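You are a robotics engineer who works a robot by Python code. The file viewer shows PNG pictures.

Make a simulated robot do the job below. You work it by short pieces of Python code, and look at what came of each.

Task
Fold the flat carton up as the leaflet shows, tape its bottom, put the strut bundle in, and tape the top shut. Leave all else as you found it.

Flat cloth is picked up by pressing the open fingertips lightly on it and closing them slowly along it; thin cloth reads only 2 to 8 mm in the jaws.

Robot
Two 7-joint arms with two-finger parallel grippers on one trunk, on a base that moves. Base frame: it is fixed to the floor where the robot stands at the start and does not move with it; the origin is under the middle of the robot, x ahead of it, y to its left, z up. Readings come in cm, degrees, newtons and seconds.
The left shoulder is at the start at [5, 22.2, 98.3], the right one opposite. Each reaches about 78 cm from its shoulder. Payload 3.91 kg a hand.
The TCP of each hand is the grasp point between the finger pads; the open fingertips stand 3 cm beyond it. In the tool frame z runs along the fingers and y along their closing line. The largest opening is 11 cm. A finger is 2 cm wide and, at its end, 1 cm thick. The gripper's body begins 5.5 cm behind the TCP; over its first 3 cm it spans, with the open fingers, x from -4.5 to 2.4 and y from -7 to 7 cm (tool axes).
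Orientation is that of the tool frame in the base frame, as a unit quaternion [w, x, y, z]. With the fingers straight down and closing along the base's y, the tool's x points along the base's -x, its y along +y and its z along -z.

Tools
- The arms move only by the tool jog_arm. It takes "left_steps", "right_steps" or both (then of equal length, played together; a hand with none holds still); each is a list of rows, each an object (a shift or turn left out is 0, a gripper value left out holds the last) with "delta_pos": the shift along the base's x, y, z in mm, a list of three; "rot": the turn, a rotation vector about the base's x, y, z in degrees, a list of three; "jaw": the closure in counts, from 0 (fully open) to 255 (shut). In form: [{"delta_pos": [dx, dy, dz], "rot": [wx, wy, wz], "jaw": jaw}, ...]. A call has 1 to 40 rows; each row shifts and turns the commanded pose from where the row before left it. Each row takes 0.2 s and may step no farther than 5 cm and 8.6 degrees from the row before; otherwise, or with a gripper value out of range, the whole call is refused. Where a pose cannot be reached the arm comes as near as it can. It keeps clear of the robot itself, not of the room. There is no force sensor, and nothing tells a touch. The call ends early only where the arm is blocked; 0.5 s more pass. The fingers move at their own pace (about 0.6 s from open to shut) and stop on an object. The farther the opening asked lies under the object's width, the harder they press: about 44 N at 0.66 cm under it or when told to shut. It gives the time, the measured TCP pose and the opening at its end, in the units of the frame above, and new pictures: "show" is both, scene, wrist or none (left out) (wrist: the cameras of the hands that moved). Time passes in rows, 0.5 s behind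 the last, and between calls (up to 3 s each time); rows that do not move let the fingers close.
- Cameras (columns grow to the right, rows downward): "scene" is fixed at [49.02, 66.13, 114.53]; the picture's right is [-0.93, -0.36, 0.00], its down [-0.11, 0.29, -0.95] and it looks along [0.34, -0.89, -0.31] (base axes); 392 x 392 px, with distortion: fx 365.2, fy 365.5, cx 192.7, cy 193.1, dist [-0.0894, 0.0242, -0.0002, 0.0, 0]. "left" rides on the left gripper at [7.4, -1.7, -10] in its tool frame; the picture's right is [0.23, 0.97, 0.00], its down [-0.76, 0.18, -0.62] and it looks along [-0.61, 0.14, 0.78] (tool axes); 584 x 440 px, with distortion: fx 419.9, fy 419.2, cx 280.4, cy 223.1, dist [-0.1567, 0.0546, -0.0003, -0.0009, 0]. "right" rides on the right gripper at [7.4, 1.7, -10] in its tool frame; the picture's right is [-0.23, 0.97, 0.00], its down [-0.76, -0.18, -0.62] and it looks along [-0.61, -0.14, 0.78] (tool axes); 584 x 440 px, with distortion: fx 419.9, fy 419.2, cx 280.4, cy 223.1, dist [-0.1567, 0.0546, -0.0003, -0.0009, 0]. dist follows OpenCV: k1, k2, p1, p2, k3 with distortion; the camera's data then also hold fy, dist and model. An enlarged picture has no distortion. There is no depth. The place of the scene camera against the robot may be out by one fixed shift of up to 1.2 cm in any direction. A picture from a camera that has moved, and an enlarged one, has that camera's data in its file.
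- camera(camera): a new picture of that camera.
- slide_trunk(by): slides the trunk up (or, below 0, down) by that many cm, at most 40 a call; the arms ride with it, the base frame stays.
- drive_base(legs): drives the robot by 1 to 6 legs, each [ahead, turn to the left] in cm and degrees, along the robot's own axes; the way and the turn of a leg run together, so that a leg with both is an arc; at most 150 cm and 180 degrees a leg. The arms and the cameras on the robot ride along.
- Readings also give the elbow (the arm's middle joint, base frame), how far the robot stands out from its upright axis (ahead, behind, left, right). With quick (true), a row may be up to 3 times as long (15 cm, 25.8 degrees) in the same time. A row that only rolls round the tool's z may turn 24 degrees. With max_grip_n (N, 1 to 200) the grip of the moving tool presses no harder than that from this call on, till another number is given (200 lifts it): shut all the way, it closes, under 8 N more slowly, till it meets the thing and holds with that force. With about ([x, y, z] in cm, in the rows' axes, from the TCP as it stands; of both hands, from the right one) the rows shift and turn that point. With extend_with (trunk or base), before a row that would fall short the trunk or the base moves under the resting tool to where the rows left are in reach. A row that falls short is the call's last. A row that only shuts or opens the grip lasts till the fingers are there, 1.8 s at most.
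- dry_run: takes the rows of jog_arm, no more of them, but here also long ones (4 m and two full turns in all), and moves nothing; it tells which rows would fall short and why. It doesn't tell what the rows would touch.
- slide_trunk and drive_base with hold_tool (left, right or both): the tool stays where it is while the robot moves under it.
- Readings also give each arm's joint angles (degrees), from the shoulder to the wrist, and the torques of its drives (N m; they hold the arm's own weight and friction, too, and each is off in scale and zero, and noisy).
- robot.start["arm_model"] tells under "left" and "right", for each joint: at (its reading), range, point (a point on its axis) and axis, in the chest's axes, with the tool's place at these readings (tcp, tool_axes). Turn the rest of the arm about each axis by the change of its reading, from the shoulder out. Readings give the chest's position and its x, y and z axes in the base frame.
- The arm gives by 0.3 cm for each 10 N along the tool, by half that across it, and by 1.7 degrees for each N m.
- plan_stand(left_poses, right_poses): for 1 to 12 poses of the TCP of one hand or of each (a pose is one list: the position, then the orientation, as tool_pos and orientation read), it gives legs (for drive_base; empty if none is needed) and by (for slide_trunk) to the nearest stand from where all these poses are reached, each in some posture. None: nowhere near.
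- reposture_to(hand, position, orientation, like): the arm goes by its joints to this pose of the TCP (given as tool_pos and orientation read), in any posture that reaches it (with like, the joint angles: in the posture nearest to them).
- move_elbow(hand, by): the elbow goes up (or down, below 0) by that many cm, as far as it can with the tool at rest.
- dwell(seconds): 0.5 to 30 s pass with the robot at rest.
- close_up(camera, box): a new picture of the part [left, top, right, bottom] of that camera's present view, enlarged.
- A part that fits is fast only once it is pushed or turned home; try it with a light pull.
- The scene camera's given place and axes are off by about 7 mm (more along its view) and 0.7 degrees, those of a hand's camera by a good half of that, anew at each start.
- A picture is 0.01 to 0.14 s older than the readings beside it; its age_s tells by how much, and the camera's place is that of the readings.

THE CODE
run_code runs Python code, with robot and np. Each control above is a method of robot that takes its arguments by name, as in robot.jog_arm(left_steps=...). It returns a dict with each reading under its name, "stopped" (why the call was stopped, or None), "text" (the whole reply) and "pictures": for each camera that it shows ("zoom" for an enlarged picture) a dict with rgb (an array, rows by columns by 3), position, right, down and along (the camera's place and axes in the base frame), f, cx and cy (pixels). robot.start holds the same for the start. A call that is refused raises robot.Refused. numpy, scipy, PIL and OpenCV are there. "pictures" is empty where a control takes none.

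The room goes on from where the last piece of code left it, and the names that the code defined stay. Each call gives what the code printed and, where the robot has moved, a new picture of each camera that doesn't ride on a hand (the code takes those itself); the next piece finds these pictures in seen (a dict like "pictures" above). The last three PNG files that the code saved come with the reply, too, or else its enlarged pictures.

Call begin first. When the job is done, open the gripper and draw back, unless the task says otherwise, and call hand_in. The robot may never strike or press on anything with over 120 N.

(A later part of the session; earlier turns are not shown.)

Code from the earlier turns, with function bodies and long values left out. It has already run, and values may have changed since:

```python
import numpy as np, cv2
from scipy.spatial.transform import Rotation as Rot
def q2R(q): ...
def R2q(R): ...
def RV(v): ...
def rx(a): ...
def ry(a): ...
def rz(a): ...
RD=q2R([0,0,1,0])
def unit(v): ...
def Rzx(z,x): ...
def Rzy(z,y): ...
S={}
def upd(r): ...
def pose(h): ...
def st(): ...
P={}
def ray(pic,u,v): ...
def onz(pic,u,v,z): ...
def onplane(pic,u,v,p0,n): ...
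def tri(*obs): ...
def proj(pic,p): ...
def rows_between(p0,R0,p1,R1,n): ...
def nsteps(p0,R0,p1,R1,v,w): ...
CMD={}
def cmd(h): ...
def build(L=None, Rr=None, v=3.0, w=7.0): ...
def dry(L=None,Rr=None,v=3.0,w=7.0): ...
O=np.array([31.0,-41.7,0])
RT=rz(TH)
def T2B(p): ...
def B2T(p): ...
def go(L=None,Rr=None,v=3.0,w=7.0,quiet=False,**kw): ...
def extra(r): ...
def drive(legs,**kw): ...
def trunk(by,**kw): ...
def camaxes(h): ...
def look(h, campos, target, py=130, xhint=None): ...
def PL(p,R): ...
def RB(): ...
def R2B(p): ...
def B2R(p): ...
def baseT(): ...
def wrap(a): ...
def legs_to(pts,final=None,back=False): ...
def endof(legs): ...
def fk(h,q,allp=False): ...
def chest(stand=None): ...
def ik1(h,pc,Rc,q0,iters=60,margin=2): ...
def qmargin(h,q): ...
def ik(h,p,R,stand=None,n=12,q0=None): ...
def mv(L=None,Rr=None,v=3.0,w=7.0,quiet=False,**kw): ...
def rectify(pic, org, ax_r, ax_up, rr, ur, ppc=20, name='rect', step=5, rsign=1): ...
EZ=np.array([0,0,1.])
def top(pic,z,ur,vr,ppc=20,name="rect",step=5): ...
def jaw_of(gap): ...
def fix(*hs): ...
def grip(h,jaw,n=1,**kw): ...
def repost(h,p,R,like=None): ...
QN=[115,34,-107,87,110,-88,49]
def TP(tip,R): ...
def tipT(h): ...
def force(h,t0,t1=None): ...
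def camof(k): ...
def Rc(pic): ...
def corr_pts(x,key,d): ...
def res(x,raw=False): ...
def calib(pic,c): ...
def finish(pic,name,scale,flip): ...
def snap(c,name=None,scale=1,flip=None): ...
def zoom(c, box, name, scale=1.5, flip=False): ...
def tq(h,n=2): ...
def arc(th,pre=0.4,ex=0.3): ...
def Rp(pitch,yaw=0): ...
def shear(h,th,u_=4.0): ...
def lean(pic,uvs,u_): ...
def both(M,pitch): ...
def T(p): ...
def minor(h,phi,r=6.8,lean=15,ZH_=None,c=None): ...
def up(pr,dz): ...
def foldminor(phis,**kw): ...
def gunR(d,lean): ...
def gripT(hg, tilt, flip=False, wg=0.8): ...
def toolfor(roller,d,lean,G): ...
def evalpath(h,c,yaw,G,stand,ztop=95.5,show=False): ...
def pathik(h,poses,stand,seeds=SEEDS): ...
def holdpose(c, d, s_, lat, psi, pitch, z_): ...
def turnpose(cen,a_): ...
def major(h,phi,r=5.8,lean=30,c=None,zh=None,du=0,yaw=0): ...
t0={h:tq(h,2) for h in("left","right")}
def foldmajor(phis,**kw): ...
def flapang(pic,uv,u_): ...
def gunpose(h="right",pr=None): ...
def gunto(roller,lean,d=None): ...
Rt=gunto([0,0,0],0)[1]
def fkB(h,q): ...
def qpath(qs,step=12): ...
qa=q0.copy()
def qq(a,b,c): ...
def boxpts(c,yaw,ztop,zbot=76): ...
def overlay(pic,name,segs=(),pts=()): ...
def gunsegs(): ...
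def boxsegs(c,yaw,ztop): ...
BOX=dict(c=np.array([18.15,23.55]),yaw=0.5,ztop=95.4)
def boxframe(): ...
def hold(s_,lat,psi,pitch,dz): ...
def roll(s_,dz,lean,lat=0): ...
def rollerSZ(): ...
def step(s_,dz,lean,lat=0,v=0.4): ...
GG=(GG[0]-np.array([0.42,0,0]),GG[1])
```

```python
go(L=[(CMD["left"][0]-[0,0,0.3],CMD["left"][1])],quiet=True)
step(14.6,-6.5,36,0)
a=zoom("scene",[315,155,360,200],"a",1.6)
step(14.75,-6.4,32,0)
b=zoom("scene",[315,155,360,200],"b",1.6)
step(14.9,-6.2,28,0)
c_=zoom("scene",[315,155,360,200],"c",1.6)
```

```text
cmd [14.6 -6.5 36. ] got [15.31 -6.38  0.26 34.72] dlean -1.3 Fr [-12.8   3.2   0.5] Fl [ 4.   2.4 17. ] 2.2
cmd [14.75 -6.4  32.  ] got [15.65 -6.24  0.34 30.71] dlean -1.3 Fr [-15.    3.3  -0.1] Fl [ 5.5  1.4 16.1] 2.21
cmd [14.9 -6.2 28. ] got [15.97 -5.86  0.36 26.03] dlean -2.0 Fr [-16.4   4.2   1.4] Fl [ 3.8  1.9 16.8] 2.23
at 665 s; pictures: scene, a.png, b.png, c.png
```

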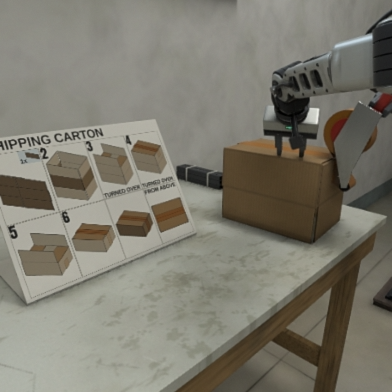

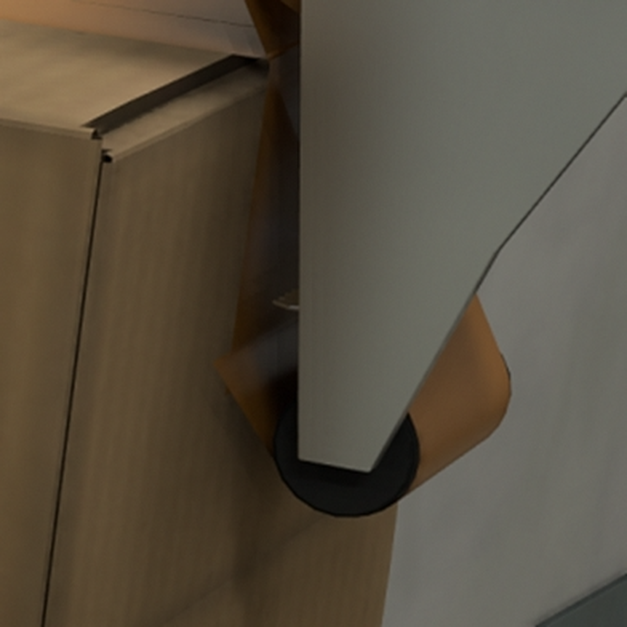

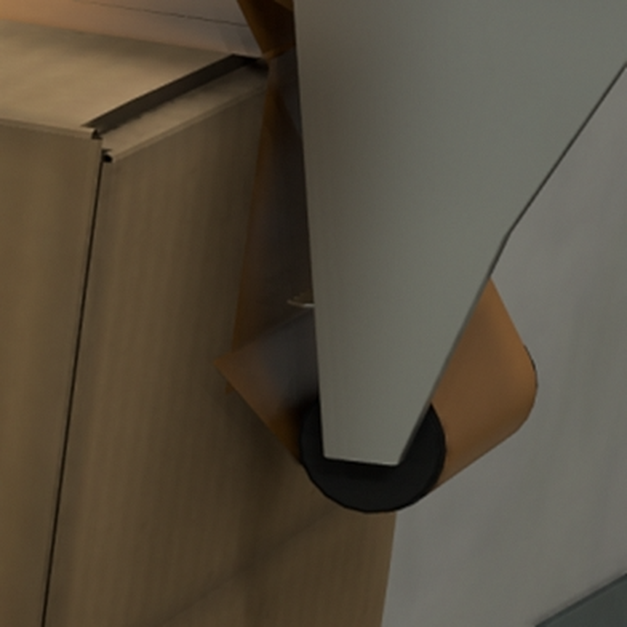

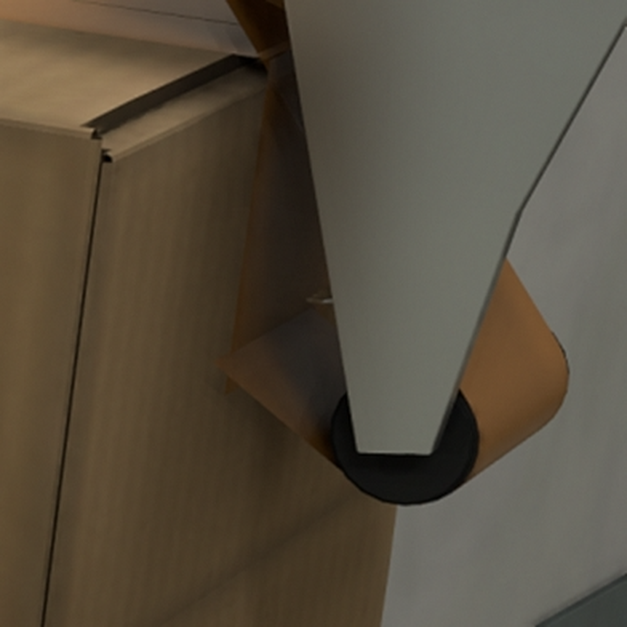

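```python
step(15.5,-6.0,32,0); step(15.3,-5.6,38,-0.2)
a=zoom("scene",[315,155,360,200],"a",1.6)
t0["right"]=tq("right",2)
step(14.8,-5.5,38,-0.2,v=0.25); step(14.5,-5.5,38,-0.2,v=0.25)
b=zoom("scene",[315,155,360,200],"b",1.6)
step(14.2,-5.4,38,-0.2,v=0.25)
c_=zoom("scene",[315,155,360,200],"c",1.6)
```

```text
cmd [15.5 -6.  32. ] got [15.44 -5.82  0.11 31.95] dlean -0.1 Fr [-4.1  4.4 -4.3] Fl [ 4.2 -1.  16.6] 2.19
cmd [15.3 -5.6 38. ] got [15.06 -5.58 -0.22 37.94] dlean -0.1 Fr [-3.9 -0.3 -2.6] Fl [ 2.   0.5 18.2] 2.2
cmd [14.8 -5.5 38. ] got [14.62 -5.62 -0.27 37.94] dlean -0.1 Fr [-0.7 -0.6 -0.2] Fl [ 2.4  0.5 17.8] 2.2
cmd [14.5 -5.5 38. ] got [14.7  -5.71 -0.19 37.2 ] dlean -0.8 Fr [-3.6  0.2 -1.7] Fl [ 2.6  1.4 18.3] 2.2
cmd [14.2 -5.4 38. ] got [14.8  -5.64 -0.16 36.5 ] dlean -1.5 Fr [-6.3  1.2 -0.4] Fl [ 3.6  2.3 17.6] 2.2
at 671 s; pictures: scene, a.png, b.png, c.png
```

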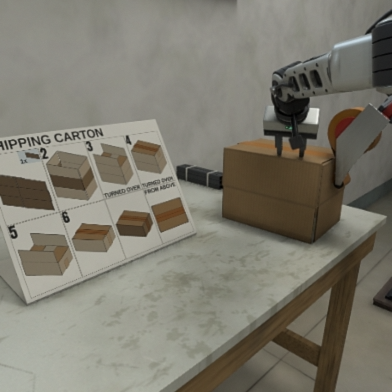

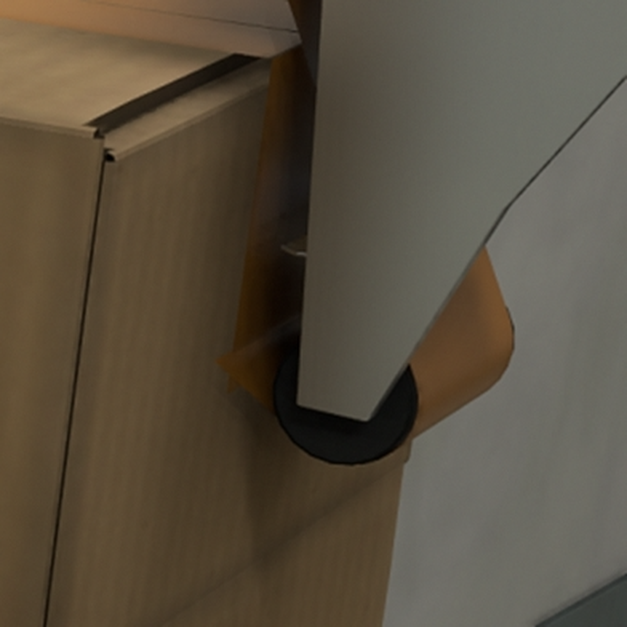

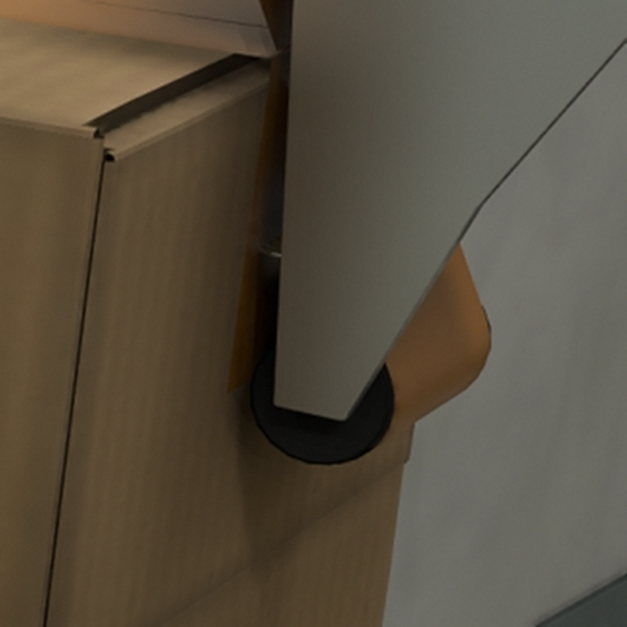

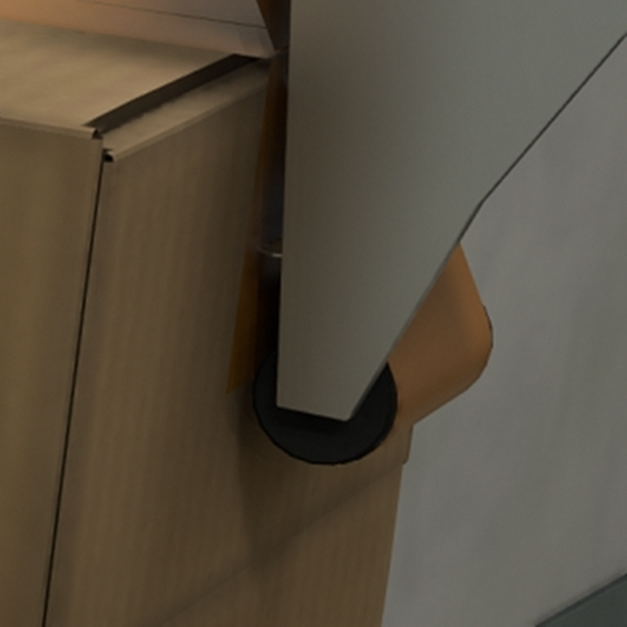

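```python
step(15.0,-5.5,38,-0.2,v=0.3); step(16.3,-5.5,40,-0.2,v=0.4)
a=zoom("scene",[315,155,360,200],"a",1.6)
```

```text
cmd [15.  -5.5 38. ] got [14.7  -5.54 -0.26 38.12] dlean 0.1 Fr [-1.1 -0.4  0.4] Fl [ 3.9 -0.3 17.9] 2.2
cmd [16.3 -5.5 40. ] got [15.92 -5.57 -0.18 40.21] dlean 0.2 Fr [1.2 0.6 0.1] Fl [ 3.5  0.1 18.1] 2.2
at 673 s; pictures: scene, a.png
```

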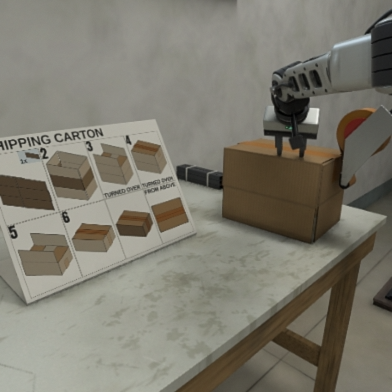

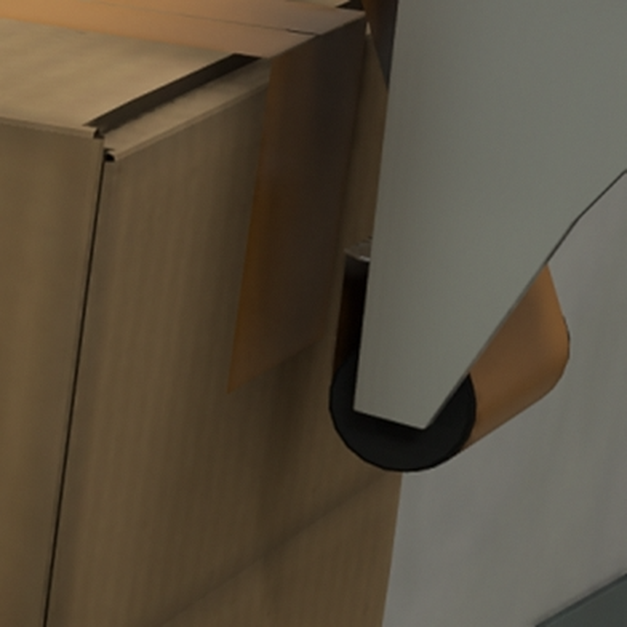

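```python
mv(Rr=[roll(18,-4,35),roll(19,6,10)],v=1.5)
p,R=CMD["left"]
mv(L=[(p+[0,0,2],R)],v=0.5)
mv(L=[(p+T2B([-6,10,14])-O,R,0)],v=2)
l=snap("left","l26",1.3)
a=zoom("scene",[210,110,370,270],"a",2)
```

```text
right at [ 41.12 -22.92 120.96] err [ 0.26 -0.17  0.01] rot err [ 0.18 -0.4  -0.22] gap 2.19
left at [ 57.11 -18.22  98.71] err [-0.12  0.03 -0.08] rot err [-0.2  -0.28 -0.06] gap 3.96
left at [ 55.7   -6.49 110.81] err [-0.18  0.18  0.02] rot err [-0.09 -0.38 -0.11] gap 10.97
at 680 s; pictures: scene, l26.png, a.png
```

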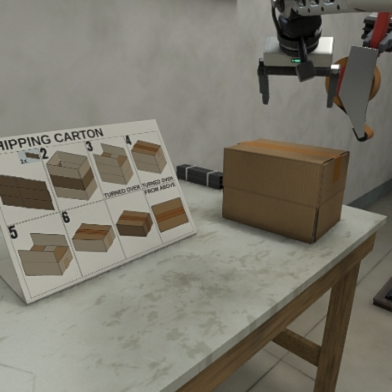

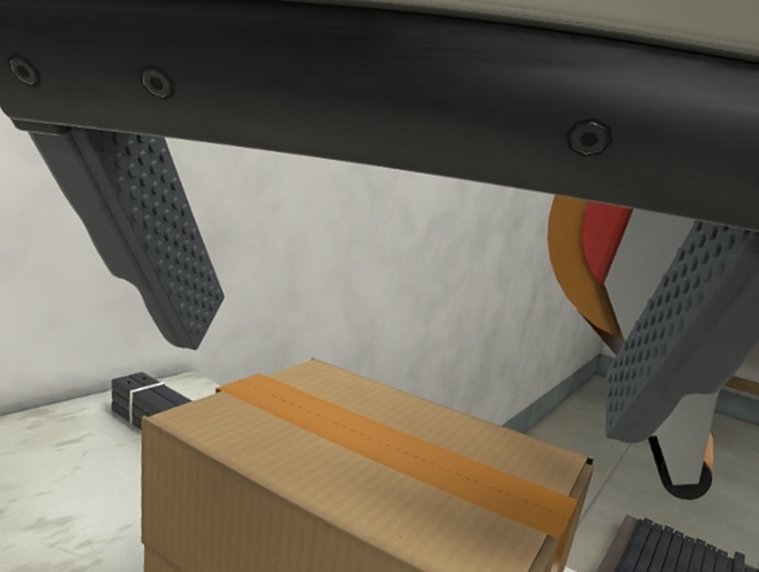

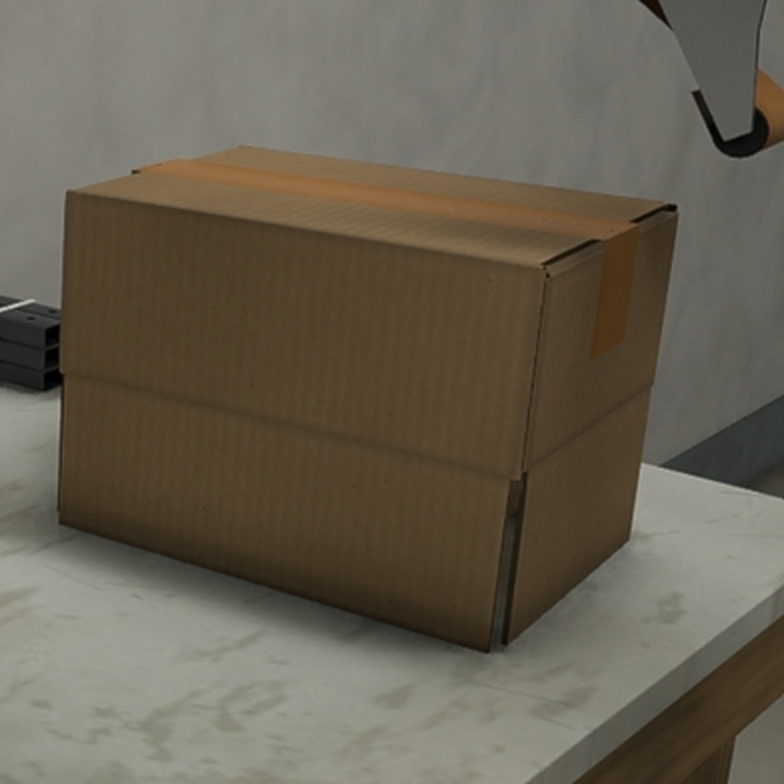

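```python
st()
def gunflat(tcp_uv,yaw,z=78.77):
    # yaw: direction of the handle in the table frame
    h_=rz(yaw)@np.array([1.,0,0]); Rg_=RT@np.c_[h_,np.cross(EZ,h_),EZ]
    R=Rg_@GG[1]; return T2B([tcp_uv[0],tcp_uv[1],z+GG[0][2]]),R
for yaw in (90,120,150):
    for stand in ((-36,100,0,110),(-36,90,0,110)):
        pf,Rf=gunflat((14,85),yaw)
        rv=Rot.from_matrix(Rf@Rt.T).as_rotvec()
        ps=[(T2B([12,85,122-20*k]),Rot.from_rotvec(rv*k).as_matrix()@Rt) for k in (0,.33,.66,1)]+[(pf,Rf)]
        b=pathik("right",ps,stand,[S["right_joint angles"]]); print(yaw,stand,b[0],[x[0] for x in b[1]][-2:])
```

```text
left p [ 55.7   -6.49 110.81] x [-0.01  0.76 -0.64] y [1.   0.02 0.01] z [ 0.02 -0.64 -0.76] gap 10.97 
   q [95.2, 46.4, -88.5, 83.9, 112.5, -60.1, -31.4] el [40.41, 29.89, 122.53]
right p [ 41.36 -23.08 120.89] x [-0.    0.45  0.89] y [ 0.93 -0.33  0.17] z [ 0.37  0.83 -0.41] gap 2.19 
   q [134.8, 27.2, -147.0, 85.7, -150.6, -55.9, 68.6] el [6.84, -39.69, 138.25]
t 679.7 base [-1.73, 2.59, -24.5] chest [-1.73, 2.52, 120.33] stopped None
90 (-36, 100, 0, 110) (0, 0) []
90 (-36, 90, 0, 110) (1, 2) [array([ 146.,   25., -145.,   80., -153.,  -64.,   95.])]
120 (-36, 100, 0, 110) (0, 0) []
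120 (-36, 90, 0, 110) (1, 2) [array([ 146.,   25., -145.,   80., -153.,  -64.,   95.])]
150 (-36, 100, 0, 110) (0, 0) []
150 (-36, 90, 0, 110) (1, 2) [array([ 146.,   25., -145.,   80., -153.,  -64.,   95.])]
at 680 s; pictures: none, as the robot has not moved
```

```python
q0=np.array(S["right_joint angles"])
qa[:4]=[92,52,-80,88]
QS=[q0,[115,42,-110,88,-140,-35,68],qq(-110,-25,55),qq(-20,-25,15),qq(60,-35,-25),qq(105,-70,-50),[99.9,48,-72.8,86,114.8,-97,-50]]
for q in qpath(QS,45):
    p,R=fkB("right",q); g0,Rg_=gunpose(pr=(p,R))
    print(q.round(),B2R(p).round(),"roller",B2R(g0).round(),"hend",B2R(g0+Rg_@[30,-3.4,0]).round())
print(B2R(pose("left")[0]))
```

```text
[ 115.   42. -110.   88. -140.  -35.   68.] [ 54.  -5. 133.] roller [ 54.   8. 117.] hend [ 52. -10. 142.]
[  92.   52.  -80.   88. -110.  -25.   55.] [ 60. -18. 138.] roller [ 61.   1. 132.] hend [ 58. -27. 143.]
[ 92.  52. -80.  88. -65. -25.  35.] [ 63. -23. 138.] roller [ 65.  -3. 139.] hend [ 62. -33. 139.]
[ 92.  52. -80.  88. -20. -25.  15.] [ 67. -26. 133.] roller [ 70.  -7. 140.] hend [ 65. -36. 132.]
[ 92.  52. -80.  88.  20. -30.  -5.] [ 68. -27. 127.] roller [ 74. -10. 136.] hend [ 65. -37. 124.]
[ 92.  52. -80.  88.  60. -35. -25.] [ 66. -24. 121.] roller [ 74.  -8. 130.] hend [ 64. -33. 117.]
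[ 92.  52. -80.  88. 105. -70. -50.] [ 54. -20. 112.] roller [ 60.  -1. 114.] hend [ 53. -30. 110.]
[100.  48. -73.  86. 115. -97. -50.] [ 47. -19. 120.] roller [ 49.   0. 119.] hend [ 48. -30. 119.]
[ 56.02  15.55 110.81]
at 680 s; pictures: none, as the robot has not moved
```

```python
mv(L=[(R2B([38,42,118]),RB()@rz(0)@ry(-15)@RD)])
wps=[fkB("right",q) for q in qpath(QS,10)]
for i in range(0,len(wps),10):
    mv(Rr=wps[i:i+10],v=3,w=8); print(S["right_joint angles"])
r_=snap("right","r31")
st()
```

```text
left at [ 50.24  25.02 117.94] err [-0.03 -0.03 -0.06] rot err [-0.22  0.1  -0.24] gap 10.97
right at [ 46.46 -42.5  137.89] err [ 0.54 -0.07 -0.31] rot err [ 0.62 -0.01 -0.29] gap 2.19
[107.6, 50.6, -104.0, 86.9, -73.0, -36.1, 46.1]
right at [ 49.06 -49.72 126.93] err [ 0.11 -0.08 -0.29] rot err [-0.05  0.17 -0.56] gap 2.19
[117.9, 48.7, -118.9, 87.5, 4.9, -26.3, 32.0]
right at [ 38.14 -37.05 114.09] err [ 0.4  -0.31  0.07] rot err [ 0.01  0.14 -0.03] gap 2.19
[120.2, 47.8, -115.9, 85.7, 129.5, -64.1, -59.5]
right at [ 33.47 -34.9  119.69] err [ 0.17 -0.29  0.16] rot err [ 0.06  0.13 -0.02] gap 2.19
[125.6, 46.8, -111.7, 84.5, 134.0, -82.8, -60.8]
left p [ 50.26  25.01 117.92] x [-0.88  0.41 -0.26] y [ 0.42  0.91 -0.  ] z [ 0.23 -0.11 -0.97] gap 10.97 
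   q [119.0, 83.6, -89.3, 107.2, 96.1, -103.4, 23.8] el [28.2, 45.3, 122.93]
right p [ 33.47 -34.9  119.69] x [-0.28 -0.86 -0.43] y [-0.94  0.33 -0.04] z [ 0.18  0.4  -0.9 ] gap 2.19 
   q [125.6, 46.8, -111.7, 84.5, 134.0, -82.8, -60.8] el [1.58, -45.8, 132.31]
t 695.6 base [-1.73, 2.59, -24.5] chest [-1.7, 2.48, 120.22] stopped None
at 696 s; pictures: scene, r31.png
```

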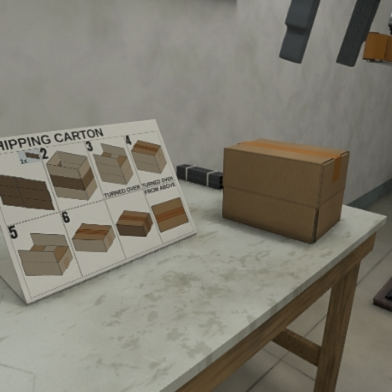

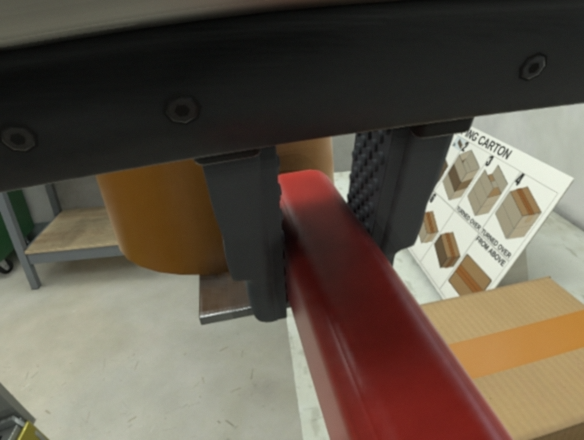

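```python
r=upd(robot.move_elbow(hand="right",by=-8)); CMD.clear()
drive(legs_to([(-44,82)],0)+[[8,0]])
pf,Rf=gunflat((17,78),-81.5)
mv(Rr=[(pf+[0,0,25],Rf)])
trunk(-12)
mv(Rr=[(pf+[0,0,2.5],Rf)],v=2); fix("right")
t0["right"]=tq("right",2)
for dz in (1,0.5,0.2,0,-0.2,-0.4):
    go(Rr=[(pf+[0,0,dz],Rf)],v=0.5,quiet=True); Fr=force("right",t0["right"]); print(dz,T(pose("right")[0]),Fr)
    if Fr[2]>3.5 and dz<0.3: break
```

```text
base 30.17 49.41 -22.1 table [-38.25  82.7 ] 2.1999999999999993 stopped None 
right at [ 78.35  22.43 104.35] err [-0.24  0.04 -0.22] rot err [-0.16 -0.01  0.16] gap 2.19
chest [29.88, 49.54, 108.48] stopped None 
right at [78.48 22.52 81.86] err [-0.11  0.13 -0.21] rot err [-0.16 -0.01  0.16] gap 2.19
right at [78.41 22.38 82.19] err [-0.18 -0.01  0.12] rot err [ 0.32  0.3  -0.42] gap 2.19
1 [17.02 77.83 80.56] [1.16 0.64 0.36]
0.5 [16.88 77.99 80.01] [0.69 0.85 0.63]
0.2 [17.17 77.85 79.82] [-1.09 -1.77  2.29]
0 [17.03 78.03 79.64] [-0.1  -1.31  2.59]
-0.2 [17.05 78.03 79.64] [-0.52 -1.07  7.04]
at 719 s; pictures: scene
```

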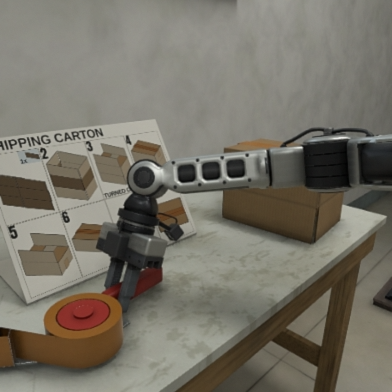

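```python
go(Rr=[(pf+[0,0,0.05],Rf)],quiet=True)
grip("right",jaw_of(5))
GUNPARK=pose("right")
mv(Rr=[(pf-Rf[:,2]*8,Rf),(pf+[0,0,26],Rf)],v=2.5)
trunk(10)
mv(L=[(R2B([40,25,115]),RB()@ry(-15)@RD)],Rr=[(R2B([40,-25,115]),RB()@ry(-15)@RD,0)])
drive(legs_to([(-46,23,True),(-34,24)]))
def sidepose(h,cen,phi,half,yaw,down=0,back=0):
    # fingertips on the long wall, hand level and pointing at it; phi: roll of the box about its cross axis
    sg=1 if h=="left" else -1
    R0=Rzx([0,-sg,0],[0,0,-1]); Rb=rz(yaw)
    R=Rb@rx(sg*down)@ry(phi)@R0
    tip=np.array(cen)+Rb@np.array([0,sg*half,0])
    return TP(tip,RT@R)
for zc in (100,108,116):
  for h in ("left","right"):
    ps=[sidepose(h,(20,23.85,88.5),0,9.25,5.2)]+[sidepose(h,(17,24,z_),ph,9.25,0) for z_,ph in ((96,20),(97,60),(96,100),(95,140),(90,180),(83,180))]
    b=pathik(h,ps,(*baseT(),zc),[[80,50,-80,80,130,-70,-100],[80,50,-80,80,130,-70,60],[80,50,-80,80,-50,70,-100],[80,50,-80,80,-50,70,60]]); print(zc,h,b[0],b[1][0],b[1][-1])
```

```text
right gap 5.01 pos [16.97 78.03 79.68] None 
right at [ 78.44  22.47 105.49] err [-0.15  0.08 -0.08] rot err [ 0.36  0.16 -0.19] gap 5.01
chest [29.97, 49.56, 118.43] stopped None 
left at [ 76.6   57.4  114.92] err [-0.08 -0.11 -0.08] rot err [-0.08  0.03 -0.24] gap 10.97
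right at [ 57.91  11.43 115.01] err [0.04 0.24 0.01] rot err [-0.22  0.05 -0.03] gap 10.99
base 10.75 -6.6 -16.0 table [-32.9   23.66] 8.3 stopped None 
100 left (7, 2) (array([ 66.,  34., -70.,  69., 161., -61., -92.]), array([-10.,  65.,  90.])) (array([ 62.,  32., -72.,  64., 161., -69.,  81.]), array([-10.,  64.,  88.]))
100 right (7, 2) (array([ 59.,  52., -61.,  71., 162., -72., -93.]), array([ -4., -17.,  91.])) (array([ 43.,  57., -55.,  84., 162., -61.,  80.]), array([ -9., -20.,  88.]))
108 left (7, 2) (array([  59.,   30.,  -71.,   60.,  161.,  -66., -102.]), array([-10.,  63.,  95.])) (array([ 57.,  25., -74.,  49., 161., -76.,  70.]), array([-10.,  61.,  93.]))
108 right (7, 2) (array([  53.,   46.,  -63.,   62.,  162.,  -76., -103.]), array([ -4., -15.,  96.])) (array([ 38.,  50., -56.,  72., 161., -66.,  70.]), array([ -8., -17.,  93.]))
116 left (6, 2) (array([  55.,   21.,  -72.,   41.,  161.,  -74., -113.]), array([ -9.,  58., 100.])) (array([ 56.,  24., -75.,  46., 162., -77.,  69.]), array([ -9.,  60., 101.]))
116 right (7, 2) (array([  50.,   37.,  -66.,   44.,  162.,  -83., -114.]), array([ -3., -11., 101.])) (array([ 37.,  40., -59.,  54., 161., -74.,  60.]), array([ -7., -13.,  97.]))
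at 740 s; pictures: scene
```

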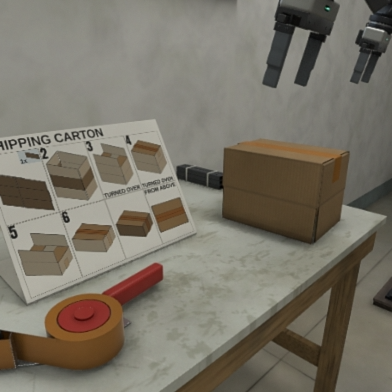

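```python
drive([[0,-6]])
def sidepose(h,cen,phi,half,yaw,down=0):
    sg=1 if h=="left" else -1
    R0=Rzx([0,-sg,0],[0,0,-1]); Rb=rz(yaw)
    R=Rb@rx(sg*down)@ry(phi)@R0
    tip=np.array(cen)+Rb@np.array([0,sg*(half+abs(np.sin(np.radians(down)))),0])
    return TP(tip,RT@R)
print(RT.T@sidepose("left",(0,0,0),-180,9,0,10)[1],RT.T@sidepose("right",(0,0,0),-180,9,0,10)[1])
for zc in (104,110):
  for h in ("left","right"):
    ps=[sidepose(h,(20,23.85,88.3),0,9.25,5.2)]+[sidepose(h,(17,24,z_),ph,9.25,0,dn) for z_,ph,dn in ((96,-20,0),(97,-60,0),(96,-100,0),(95,-140,0),(90,-180,0),(83,-180,10))]
    b=pathik(h,ps,(*baseT(),zc),[[75,40,-80,70,-20,65,85]]); print(zc,h,b[0],b[1][0],b[1][3],b[1][-1])
```

```text
base 9.88 -6.86 -21.9 table [-33.59  23.06] 2.400000000000002 stopped None 
[[ 0.   -1.    0.  ]
 [-0.17 -0.   -0.98]
 [ 0.98  0.   -0.17]] [[ 0.    1.   -0.  ]
 [ 0.17  0.    0.98]
 [ 0.98 -0.   -0.17]]
104 left (7, 41) (array([ 63.,  42., -75.,  70., -11.,  61.,  78.]), array([-9., 65., 94.])) (array([ 59.,  42., -54.,  77., -29.,  67.,  -2.]), array([-10.,  65.,  93.])) (array([ 46.,  34., -43.,  69., -50.,  74., -86.]), array([-11.,  62.,  87.]))
104 right (7, 39) (array([ 66.,  38., -76.,  56., -12.,  76.,  78.]), array([ -4., -15.,  95.])) (array([ 56.,  49., -53.,  84., -27.,  61.,  -2.]), array([ -9., -20.,  93.])) (array([ 41.,  40., -42.,  76., -48.,  68., -84.]), array([-10., -17.,  87.]))
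110 left (7, 39) (array([ 58.,  38., -76.,  62., -11.,  65.,  71.]), array([-9., 63., 97.])) (array([ 54.,  40., -55.,  73., -29.,  68., -10.]), array([-10.,  64.,  97.])) (array([ 43.,  31., -45.,  59., -50.,  76., -95.]), array([-11.,  60.,  92.]))
110 right (7, 34) (array([ 62.,  33., -77.,  45., -12.,  81.,  71.]), array([ -4., -12.,  98.])) (array([ 50.,  47., -54.,  80., -26.,  63., -10.]), array([ -9., -19.,  97.])) (array([ 39.,  36., -43.,  67., -48.,  70., -94.]), array([-10., -15.,  92.]))
at 741 s; pictures: scene
```

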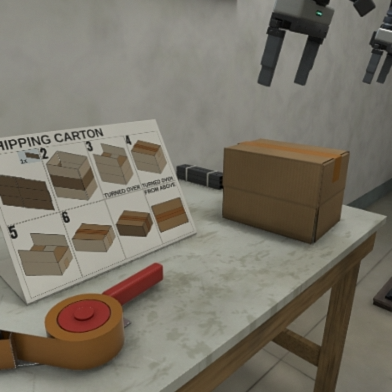

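```python
j8=jaw_of(8)
mv(L=[(T2B([8,48,116]),RT@rz(-90)@ry(-45)@RD,j8)],Rr=[(T2B([8,0,116]),RT@rz(90)@ry(-45)@RD,j8)])
st()
for h in("left","right"):
    p,R=sidepose(h,(14,23.85,113),0,18,0)
    so=ik(h,p,R,n=1,q0=[75,40,-80,70,-20,65,85]); print(so)
    repost(h,p,R,so[0][1])
st()
```

```text
left at [ 57.98  -1.12 116.08] err [-0.06  0.12  0.08] rot err [-0.16  0.3  -0.47] gap 7.96
right at [ 38.24 -45.05 116.16] err [-0.05 -0.06  0.16] rot err [ 0.12 -0.17  0.12] gap 8.0
left p [ 57.98  -1.12 116.08] x [ 0.29  0.64 -0.71] y [ 0.91 -0.42 -0.  ] z [-0.3  -0.64 -0.7 ] gap 7.96 
   q [95.8, 66.0, -76.4, 96.1, 133.5, -84.7, -57.0] el [45.6, 31.67, 120.03]
right p [ 38.24 -45.05 116.16] x [-0.29 -0.64 -0.71] y [-0.91  0.41 -0.  ] z [ 0.29  0.65 -0.7 ] gap 8.0 
   q [93.3, 73.7, -72.8, 101.9, 132.7, -83.5, -53.9] el [5.72, -58.57, 119.27]
t 744.5 base [9.88, -6.86, -21.9] chest [10.3, -6.53, 118.33] stopped None
[(43.449033605890435, array([ 72.37,  58.87, -74.1 ,  80.94,  -8.77,  71.55,  89.22]), array([ 47.56,  28.83, 113.69]))]
left reposture None  err [ 0.07 -0.09 -0.08] [74.2, 58.9, -76.6, 80.6, -7.3, 71.7, 88.4]
[(46.14443938680395, array([ 70.36,  67.32, -73.13,  87.05,  -6.7 ,  68.86,  88.13]), array([  8.48, -58.61, 114.13]))]
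right reposture None  err [0.01 0.11 0.07] [69.1, 67.0, -71.4, 86.8, -7.3, 69.0, 88.7]
left p [ 62.27  -6.67 112.95] x [ 0. -0. -1.] y [ 0.91 -0.41  0.  ] z [-0.41 -0.91  0.  ] gap 7.96 
   q [73.0, 58.8, -74.7, 80.7, -8.3, 71.8, 89.1] el [47.76, 28.88, 113.49]
right p [ 44.94 -44.75 113.07] x [ 0.  0. -1.] y [-0.91  0.41  0.  ] z [0.41 0.91 0.01] gap 8.0 
   q [69.1, 67.0, -71.4, 86.8, -7.3, 69.0, 88.7] el [8.34, -58.63, 113.88]
t 753.9 base [9.88, -6.86, -21.9] chest [10.34, -6.61, 117.99] stopped None
at 754 s; pictures: scene
```

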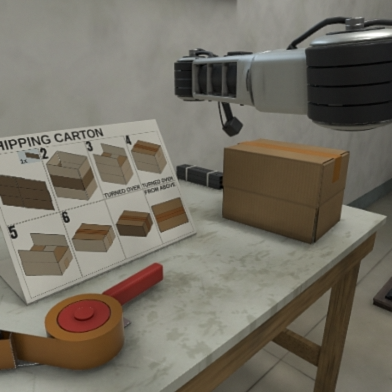

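```python
trunk(-11)
cen=(20.15,23.85,88.3); yw=5.2
mv(L=[sidepose("left",(18,23.85,100),0,14,yw),sidepose("left",cen,0,11.5,yw)],Rr=[sidepose("right",(18,23.85,100),0,14,yw),sidepose("right",cen,0,11.5,yw)],v=2)
fix("left","right")
t0={h:tq(h,3) for h in("left","right")}
for half in (10,9.6,9.3,9.1,8.9,8.7):
    go(L=[sidepose("left",cen,0,half,yw)],Rr=[sidepose("right",cen,0,half,yw)],v=0.4,quiet=True)
    Fl,Fr=force("left",t0["left"]),force("right",t0["right"]); print(half,tipT("left"),tipT("right"),Fl,Fr)
    if Fl[1]-Fr[1]>20: break
l=snap("left","l27");r_=snap("right","r32")
```

```text
chest [10.23, -6.46, 107.41] stopped None 
left at [ 63.93 -14.41  88.16] err [ 0.01  0.14 -0.14] rot err [ 0.13  0.09 -0.01] gap 7.96
right at [ 54.45 -41.98  88.18] err [ 0.02 -0.02 -0.12] rot err [-0.02 -0.11 -0.13] gap 8.0
left at [ 63.95 -14.64  88.2 ] err [ 0.03 -0.09 -0.1 ] rot err [ 0.15  0.21 -0.13] gap 7.96
right at [ 54.51 -41.78  88.26] err [ 0.08  0.18 -0.04] rot err [-0.07 -0.05 -0.17] gap 8.0
10 [19.24 33.55 88.27] [21.12 14.07 88.39] [-1.05  0.66  0.25] [1.22 1.09 0.13]
9.6 [19.24 33.2  88.2 ] [21.1  14.41 88.36] [-2.08  2.7   0.89] [-0.47 -1.07  0.8 ]
9.3 [19.35 33.19 88.37] [21.27 14.6  88.29] [-1.18  3.93  0.67] [-0.84 -5.67  0.55]
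9.1 [19.36 33.19 88.37] [21.31 14.62 88.29] [-2.36  8.24  2.97] [-0.15 -9.    0.45]
8.9 [19.4  33.18 88.36] [21.3  14.5  88.37] [-5.02 14.34  1.88] [ -2.35 -14.79  -0.42]
at 764 s; pictures: scene, l27.png, r32.png
```

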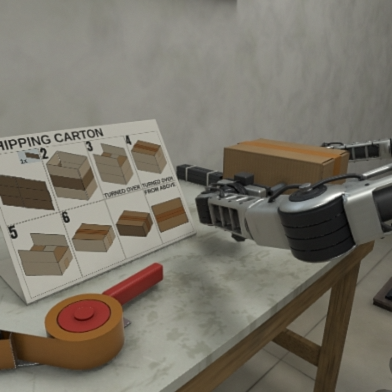

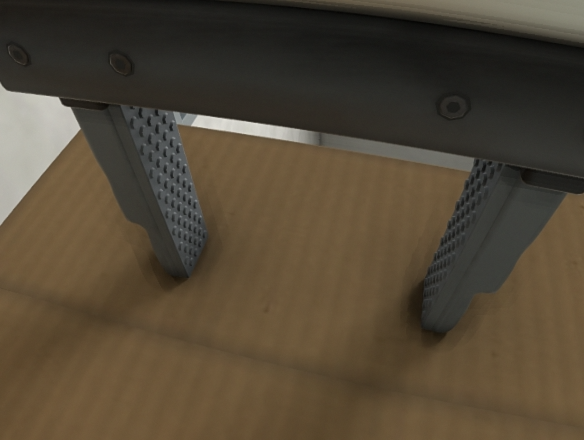

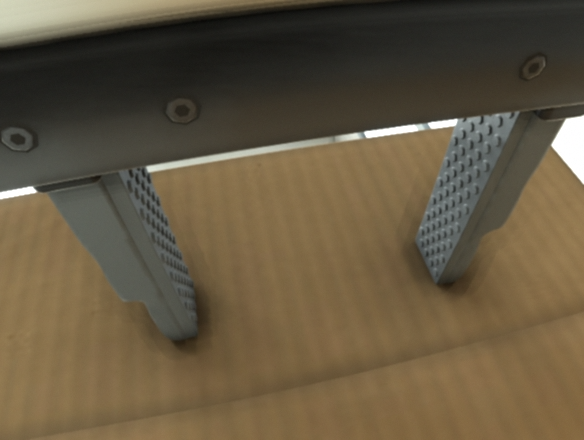

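```python
def carry(path,half=8.9,**kw):
    mv(L=[sidepose("left",c_,ph,half,y_) for c_,ph,y_ in path],Rr=[sidepose("right",c_,ph,half,y_) for c_,ph,y_ in path],**kw)
carry([((20,23.85,91),0,5),((17.5,23.8,96.5),-5,0)],v=1,w=4)
carry([((17,23.8,96.8),ph,0) for ph in (-30,-60,-90)],v=1,w=5)
a=snap("scene","a",1.6)
carry([((17.5,23.8,96),-120,0),((18,23.8,95),-150,0),((18.5,23.8,92),-180,0)],v=1,w=5)
print(S["left_joint angles"],S["right_joint angles"])
```

```text
left at [ 61.94 -15.93  96.47] err [ 0.3   0.43 -0.03] rot err [0.01 0.25 0.1 ] gap 7.97
right at [ 51.87 -38.64  96.56] err [ 0.02 -0.58  0.06] rot err [-0.41  0.17  0.02] gap 8.0
left at [ 61.47 -15.74  96.68] err [ 0.29  0.42 -0.12] rot err [-0.3   0.15  0.55] gap 7.96
right at [ 51.41 -38.22  96.85] err [ 0.02 -0.37  0.05] rot err [-0.28  0.23 -0.35] gap 8.0
left at [ 63.02 -16.38  92.02] err [0.47 0.4  0.02] rot err [ 0.    0.29 -0.12] gap 7.96
right at [ 52.82 -38.7   92.05] err [ 0.06 -0.23  0.05] rot err [ 0.14  0.09 -0.3 ] gap 8.01
[48.4, 31.4, -40.7, 65.8, -42.4, 75.4, -85.1] [42.4, 37.7, -36.1, 73.5, -41.9, 71.5, -83.7]
at 775 s; pictures: scene, a.png
```

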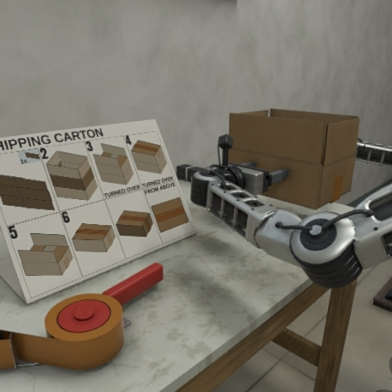

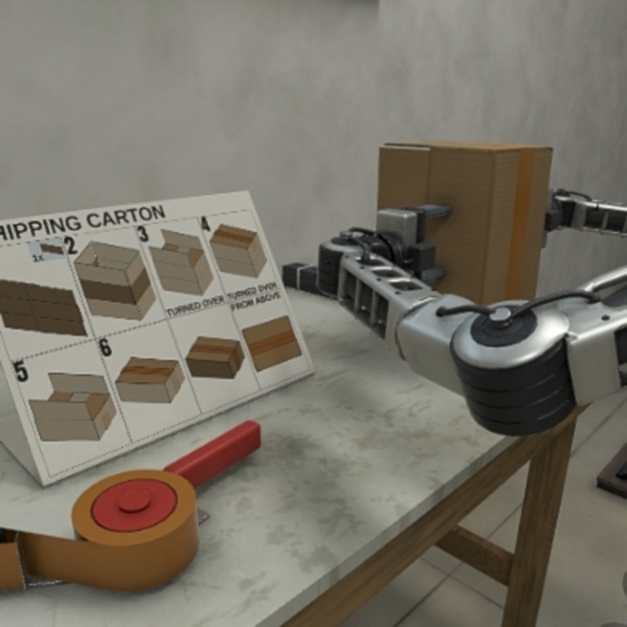

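```python
carry([((18.5,23.8,86),-180,0)],v=1)
print(T(S["left_elbow"]),T(S["right_elbow"]))
carry([((18.5,23.8,84),-180,0)],v=0.7)
t0={h:tq(h,2) for h in("left","right")}
for z_ in (83.5,83.2,83.0,82.8,82.6,82.4):
    c_=(18.5,23.8,z_)
    go(L=[sidepose("left",c_,-180,8.9,0)],Rr=[sidepose("right",c_,-180,8.9,0)],v=0.4,quiet=True)
    Fl,Fr=force("left",t0["left"]),force("right",t0["right"]); print(z_,tipT("left"),tipT("right"),Fl,Fr)
    if Fl[2]+Fr[2]>4.5: break
a=zoom("scene",[200,110,392,290],"a",2)
```

```text
left at [ 63.16 -16.31  86.31] err [0.61 0.47 0.31] rot err [0.18 0.31 0.06] gap 7.96
right at [ 52.77 -38.87  86.15] err [ 0.01 -0.4   0.15] rot err [ 0.2   0.13 -0.01] gap 8.01
[-9.58 59.37 89.53] [ -9.75 -13.25  88.54]
left at [ 62.95 -16.32  84.11] err [0.4  0.46 0.11] rot err [-0.04  0.07  0.11] gap 7.96
right at [ 52.69 -38.78  84.01] err [-0.07 -0.31  0.01] rot err [ 0.11 -0.02  0.04] gap 8.01
83.5 [18.66 33.28 83.43] [18.5  14.54 83.4 ] [-2.46  2.34  1.07] [ 1.09  1.18 -0.81]
83.2 [18.67 33.28 83.31] [18.54 14.65 83.24] [-2.62  1.43  0.8 ] [-0.36 -0.49  0.32]
83.0 [18.42 33.34 83.09] [18.53 14.51 83.09] [-0.27  1.64  0.94] [-1.05 -0.64  1.45]
82.8 [18.45 33.32 83.08] [18.54 14.5  83.1 ] [-1.85  1.48  2.36] [2.55 2.15 3.42]
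at 781 s; pictures: scene, a.png
```

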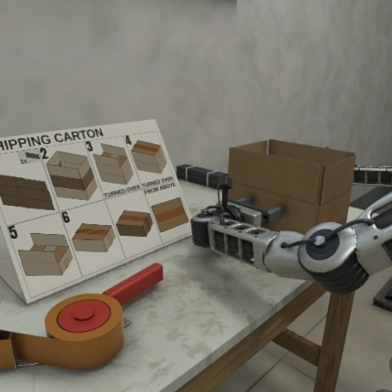

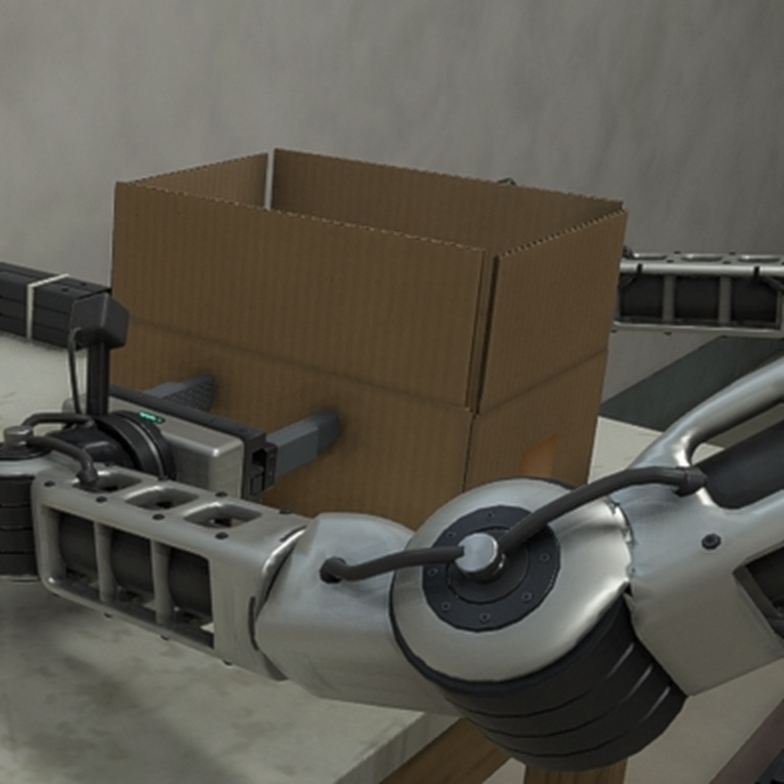

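```python
carry([((18.5,23.8,83.1),-180,0)],half=9.6,v=0.4)
carry([((18.5,23.8,84),-180,0)],half=12,v=1)
carry([((16,23.8,102),-180,0)],half=16,v=2.5)
trunk(10)
repost("left",T2B([10,42,116]),RT@ry(-10)@RD,QN)
repost("right",T2B([10,6,116]),RT@ry(-10)@RD,QN)
mv(L=[(T2B([3,33,118]),Rp(95),0)],Rr=[(T2B([12,10,118]),Rp(80),0)])
l=snap("left","l28");r_=snap("right","r33")
```

```text
left at [ 62.8  -16.22  83.3 ] err [-0.04 -0.08  0.2 ] rot err [-0.  -0.  -0.3] gap 7.96
right at [ 52.52 -39.01  83.15] err [0.05 0.1  0.05] rot err [ 0.38 -0.14 -0.37] gap 8.0
left at [ 63.88 -14.04  84.23] err [ 0.05 -0.09  0.23] rot err [-0.  -0.  -0.3] gap 7.96
right at [ 51.63 -41.21  84.07] err [0.15 0.08 0.07] rot err [ 0.22 -0.05 -0.66] gap 8.0
left at [ 63.18  -9.23 102.22] err [-0.02  0.05  0.22] rot err [-0.07 -0.04 -0.37] gap 7.96
right at [ 47.75 -43.93 102.21] err [ 0.19 -0.02  0.21] rot err [ 0.22 -0.05 -0.52] gap 8.0
chest [10.25, -6.53, 116.94] stopped None 
left reposture None  err [-0.02 -0.07  0.08] [123.1, 41.4, -99.0, 101.2, 108.3, -92.7, 56.5]
right reposture None  err [0.03 0.01 0.01] [125.2, 46.5, -100.3, 105.3, 108.5, -93.9, 60.1]
left at [ 47.08 -12.98 117.87] err [-0.23 -0.12 -0.13] rot err [ 0.22 -0.01  0.14] gap 10.99
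right at [ 46.16 -37.4  117.98] err [ 0.11  0.12 -0.02] rot err [-0.07  0.04  0.07] gap 11.01
at 797 s; pictures: scene, l28.png, r33.png
```

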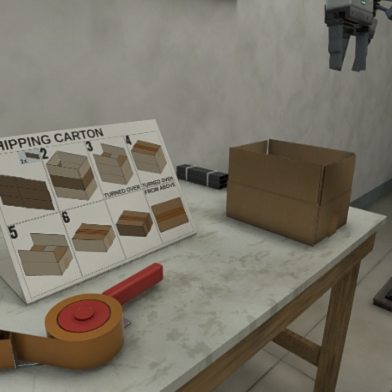

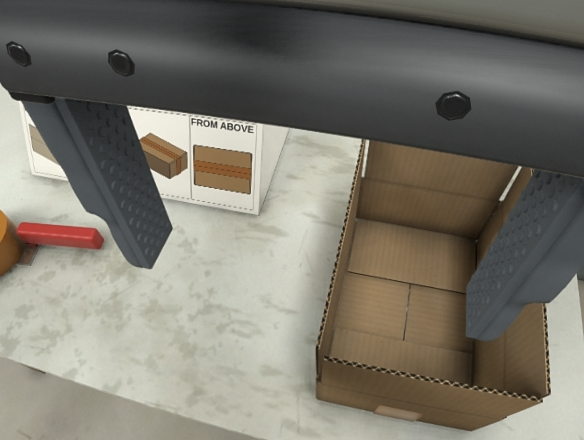

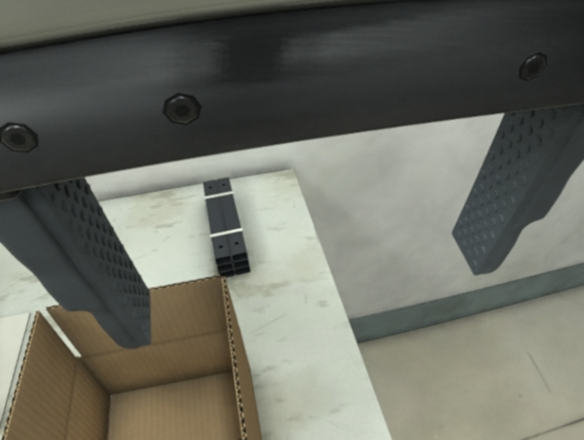

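```python
print([T(onz(r_,*uv,81)) for uv in [(216,259),(247,255),(204,181),(229,177)]])
print("pallet",T(onz(P["r19"],546,343,12)),T(onz(P["r19"],583,328,12)),T(onz(P["r19"],583,415,12)))
for stand in ((28,-33,45,112),(30,-32,60,112),(28,-33,30,112)):
  for yaw in (0,180):
    R=RT@rz(yaw)@RD
    ps=[(T2B([57,14.5,100]),R),(T2B([57,14.5,80]),R),(T2B([57,14.5,104]),R),(T2B([38,19,104]),R),(T2B([18.5,23.8,104]),R),(T2B([18.5,23.8,80.7]),R)]
    b=pathik("left",ps,stand,[QN,[100,40,-90,90,100,-90,-100],[100,40,-90,90,100,-90,140]]); print(stand,yaw,b[0]); 
    for x in b[1][1::2]: print("    ",x)
```

```text
[array([47.58, 16.9 , 81.  ]), array([47.26, 12.3 , 81.  ]), array([67.64, 17.78, 81.  ]), array([67.6 , 13.16, 81.  ])]
pallet [ 15.63 -66.62  12.  ] [ 16.75 -81.32  12.  ] [ -6.21 -67.12  12.  ]
(28, -33, 45, 112) 0 (6, 5)
     (array([  86.,   20., -111.,   65.,   97.,  -68.,   -1.]), array([ 30.,  12., 109.]))
     (array([ 118.,   58., -106.,   99.,  105.,  -96.,   -5.]), array([ 10.,  14., 120.]))
     (array([ 107.,   89., -132.,  103.,   85.,  -66.,  -30.]), array([ -3.,   9., 111.]))
(28, -33, 45, 112) 180 (6, 2)
     (array([ 101.,    8., -145.,   64.,  131.,  -51.,  170.]), array([ 34.,   9., 116.]))
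     (array([ 144.,   47., -144.,   99.,  123.,  -77.,  167.]), array([ 11.,  11., 128.]))
     (array([ 120.,   88., -144.,  103.,   85.,  -66.,  150.]), array([ -3.,   9., 112.]))
(30, -32, 60, 112) 0 (6, 15)
     (array([  84.,   -2., -110.,   48.,   99.,  -71.,  -11.]), array([ 30.,   7., 108.]))
     (array([ 112.,   38., -102.,   89.,  107.,  -93.,  -11.]), array([ 10.,  12., 121.]))
     (array([  93.,   66., -117.,   95.,   89.,  -65.,  -31.]), array([ -3.,   9., 112.]))
(30, -32, 60, 112) 180 (6, 5)
     (array([  90.,   -5., -126.,   48.,  116.,  -64.,  167.]), array([ 32.,   7., 111.]))
     (array([ 126.,   33., -123.,   89.,  120.,  -81.,  164.]), array([ 11.,   9., 126.]))
     (array([ 109.,   60., -141.,   95.,   98.,  -56.,  148.]), array([ -1.,   9., 116.]))
(28, -33, 30, 112) 0 (6, 6)
     (array([ 77.,  47., -96.,  85.,  83., -74.,   9.]), array([ 29.,  17., 107.]))
     (array([ 104.,   84.,  -84.,  111.,   99., -109.,   -1.]), array([ 11.,  17., 114.]))
     (array([  85.,  114., -112.,  109.,   83.,  -65.,  -34.]), array([ -2.,   8., 112.]))
(28, -33, 30, 112) 180 (3, 2)
     (array([  87.,   45., -110.,   85.,   90.,  -67., -170.]), array([ 30.,  17., 110.]))
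at 797 s; pictures: none, as the robot has not moved
```

```python
drive([[-24,0]])
qh=[5,14,0,20,0,0,0]
p,R=fkB("right",qh); print(B2R(p),R)
try:
    repost("right",p,R,qh)
except Exception as e: print(e)
mv(L=[(R2B([33,18,117]),RB()@ry(-10)@RD)])
st(); print(S["stands out"])
```

```text
base -11.84 2.59 -22.1 table [-57.27  22.74] 2.1999999999999993 stopped None 
[ 27.9  -40.58  45.91] [[-0.87  0.38  0.3 ]
 [ 0.26  0.89 -0.37]
 [-0.41 -0.24 -0.88]]
right reposture None  err [0.08 0.03 0.02] [4.4, 13.9, 0.5, 21.2, 0.2, -0.4, -0.6]
left at [ 25.47   6.75 117.12] err [ 0.01 -0.12  0.12] rot err [-0.01  0.18  0.11] gap 10.99
left p [ 25.47   6.75 117.12] x [-0.91  0.37 -0.17] y [ 0.37  0.93 -0.  ] z [ 0.16 -0.07 -0.99] gap 10.99 
   q [130.9, 52.8, -94.2, 123.7, 117.0, -96.4, 71.9] el [23.3, 36.42, 129.89]
right p [ -1.16 -45.5   45.93] x [-0.87  0.26 -0.42] y [ 0.38  0.89 -0.24] z [ 0.31 -0.37 -0.88] gap 11.01 
   q [3.9, 13.9, 0.5, 22.3, 0.3, -1.0, -0.5] el [-14.43, -28.6, 88.52]
t 806.1 base [-11.89, 2.61, -22.1] chest [-11.83, 2.4, 117.27] stopped None
[36.3, 29.3, 50.7, 47.5]
at 806 s; pictures: scene
```

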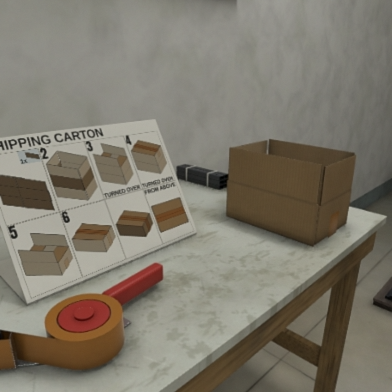

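```python
grip("right",255)
for qh in ([-9,7,0,14,0,0,0],[-9,9,0,14,0,0,0],[-9,11,0,14,0,0,0]):
    p,R=fkB("right",qh); print(B2R(p))
    try:
        repost("right",p,R,qh); break
    except Exception as e: print(e)
st(); print(S["stands out"])
```

```text
right gap 0.01 pos [-27.79 -16.65  45.94] None 
[  4.7  -31.71  40.34]
right reposture None  err [ 0.06 -0.03  0.04] [-11.4, 6.8, 1.5, 19.1, -0.3, -2.8, -0.8]
left p [ 25.4    6.92 117.14] x [-0.91  0.37 -0.17] y [ 0.37  0.93 -0.  ] z [ 0.16 -0.07 -0.99] gap 10.99 
   q [130.8, 52.8, -94.2, 123.8, 117.0, -96.5, 71.9] el [23.3, 36.28, 130.15]
right p [-19.4  -28.57  40.38] x [-0.93  0.35 -0.08] y [ 0.36  0.93 -0.12] z [ 0.03 -0.14 -0.99] gap 0.01 
   q [-11.4, 6.8, 1.5, 19.1, -0.3, -2.8, -0.8] el [-20.38, -21.95, 87.68]
t 808.8 base [-11.89, 2.61, -22.1] chest [-11.86, 2.43, 117.27] stopped None
[36.3, 29.3, 50.8, 36.5]
at 809 s; pictures: scene
```

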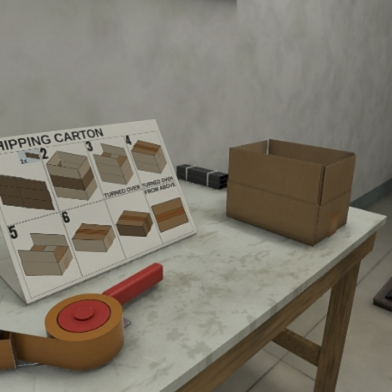

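```python
drive([[0,-72]])
l=snap("left","l29",1.3)
```

```text
base -12.21 2.35 -93.8 table [-57.51  22.37] -69.5 stopped None
at 812 s; pictures: scene, l29.png
```

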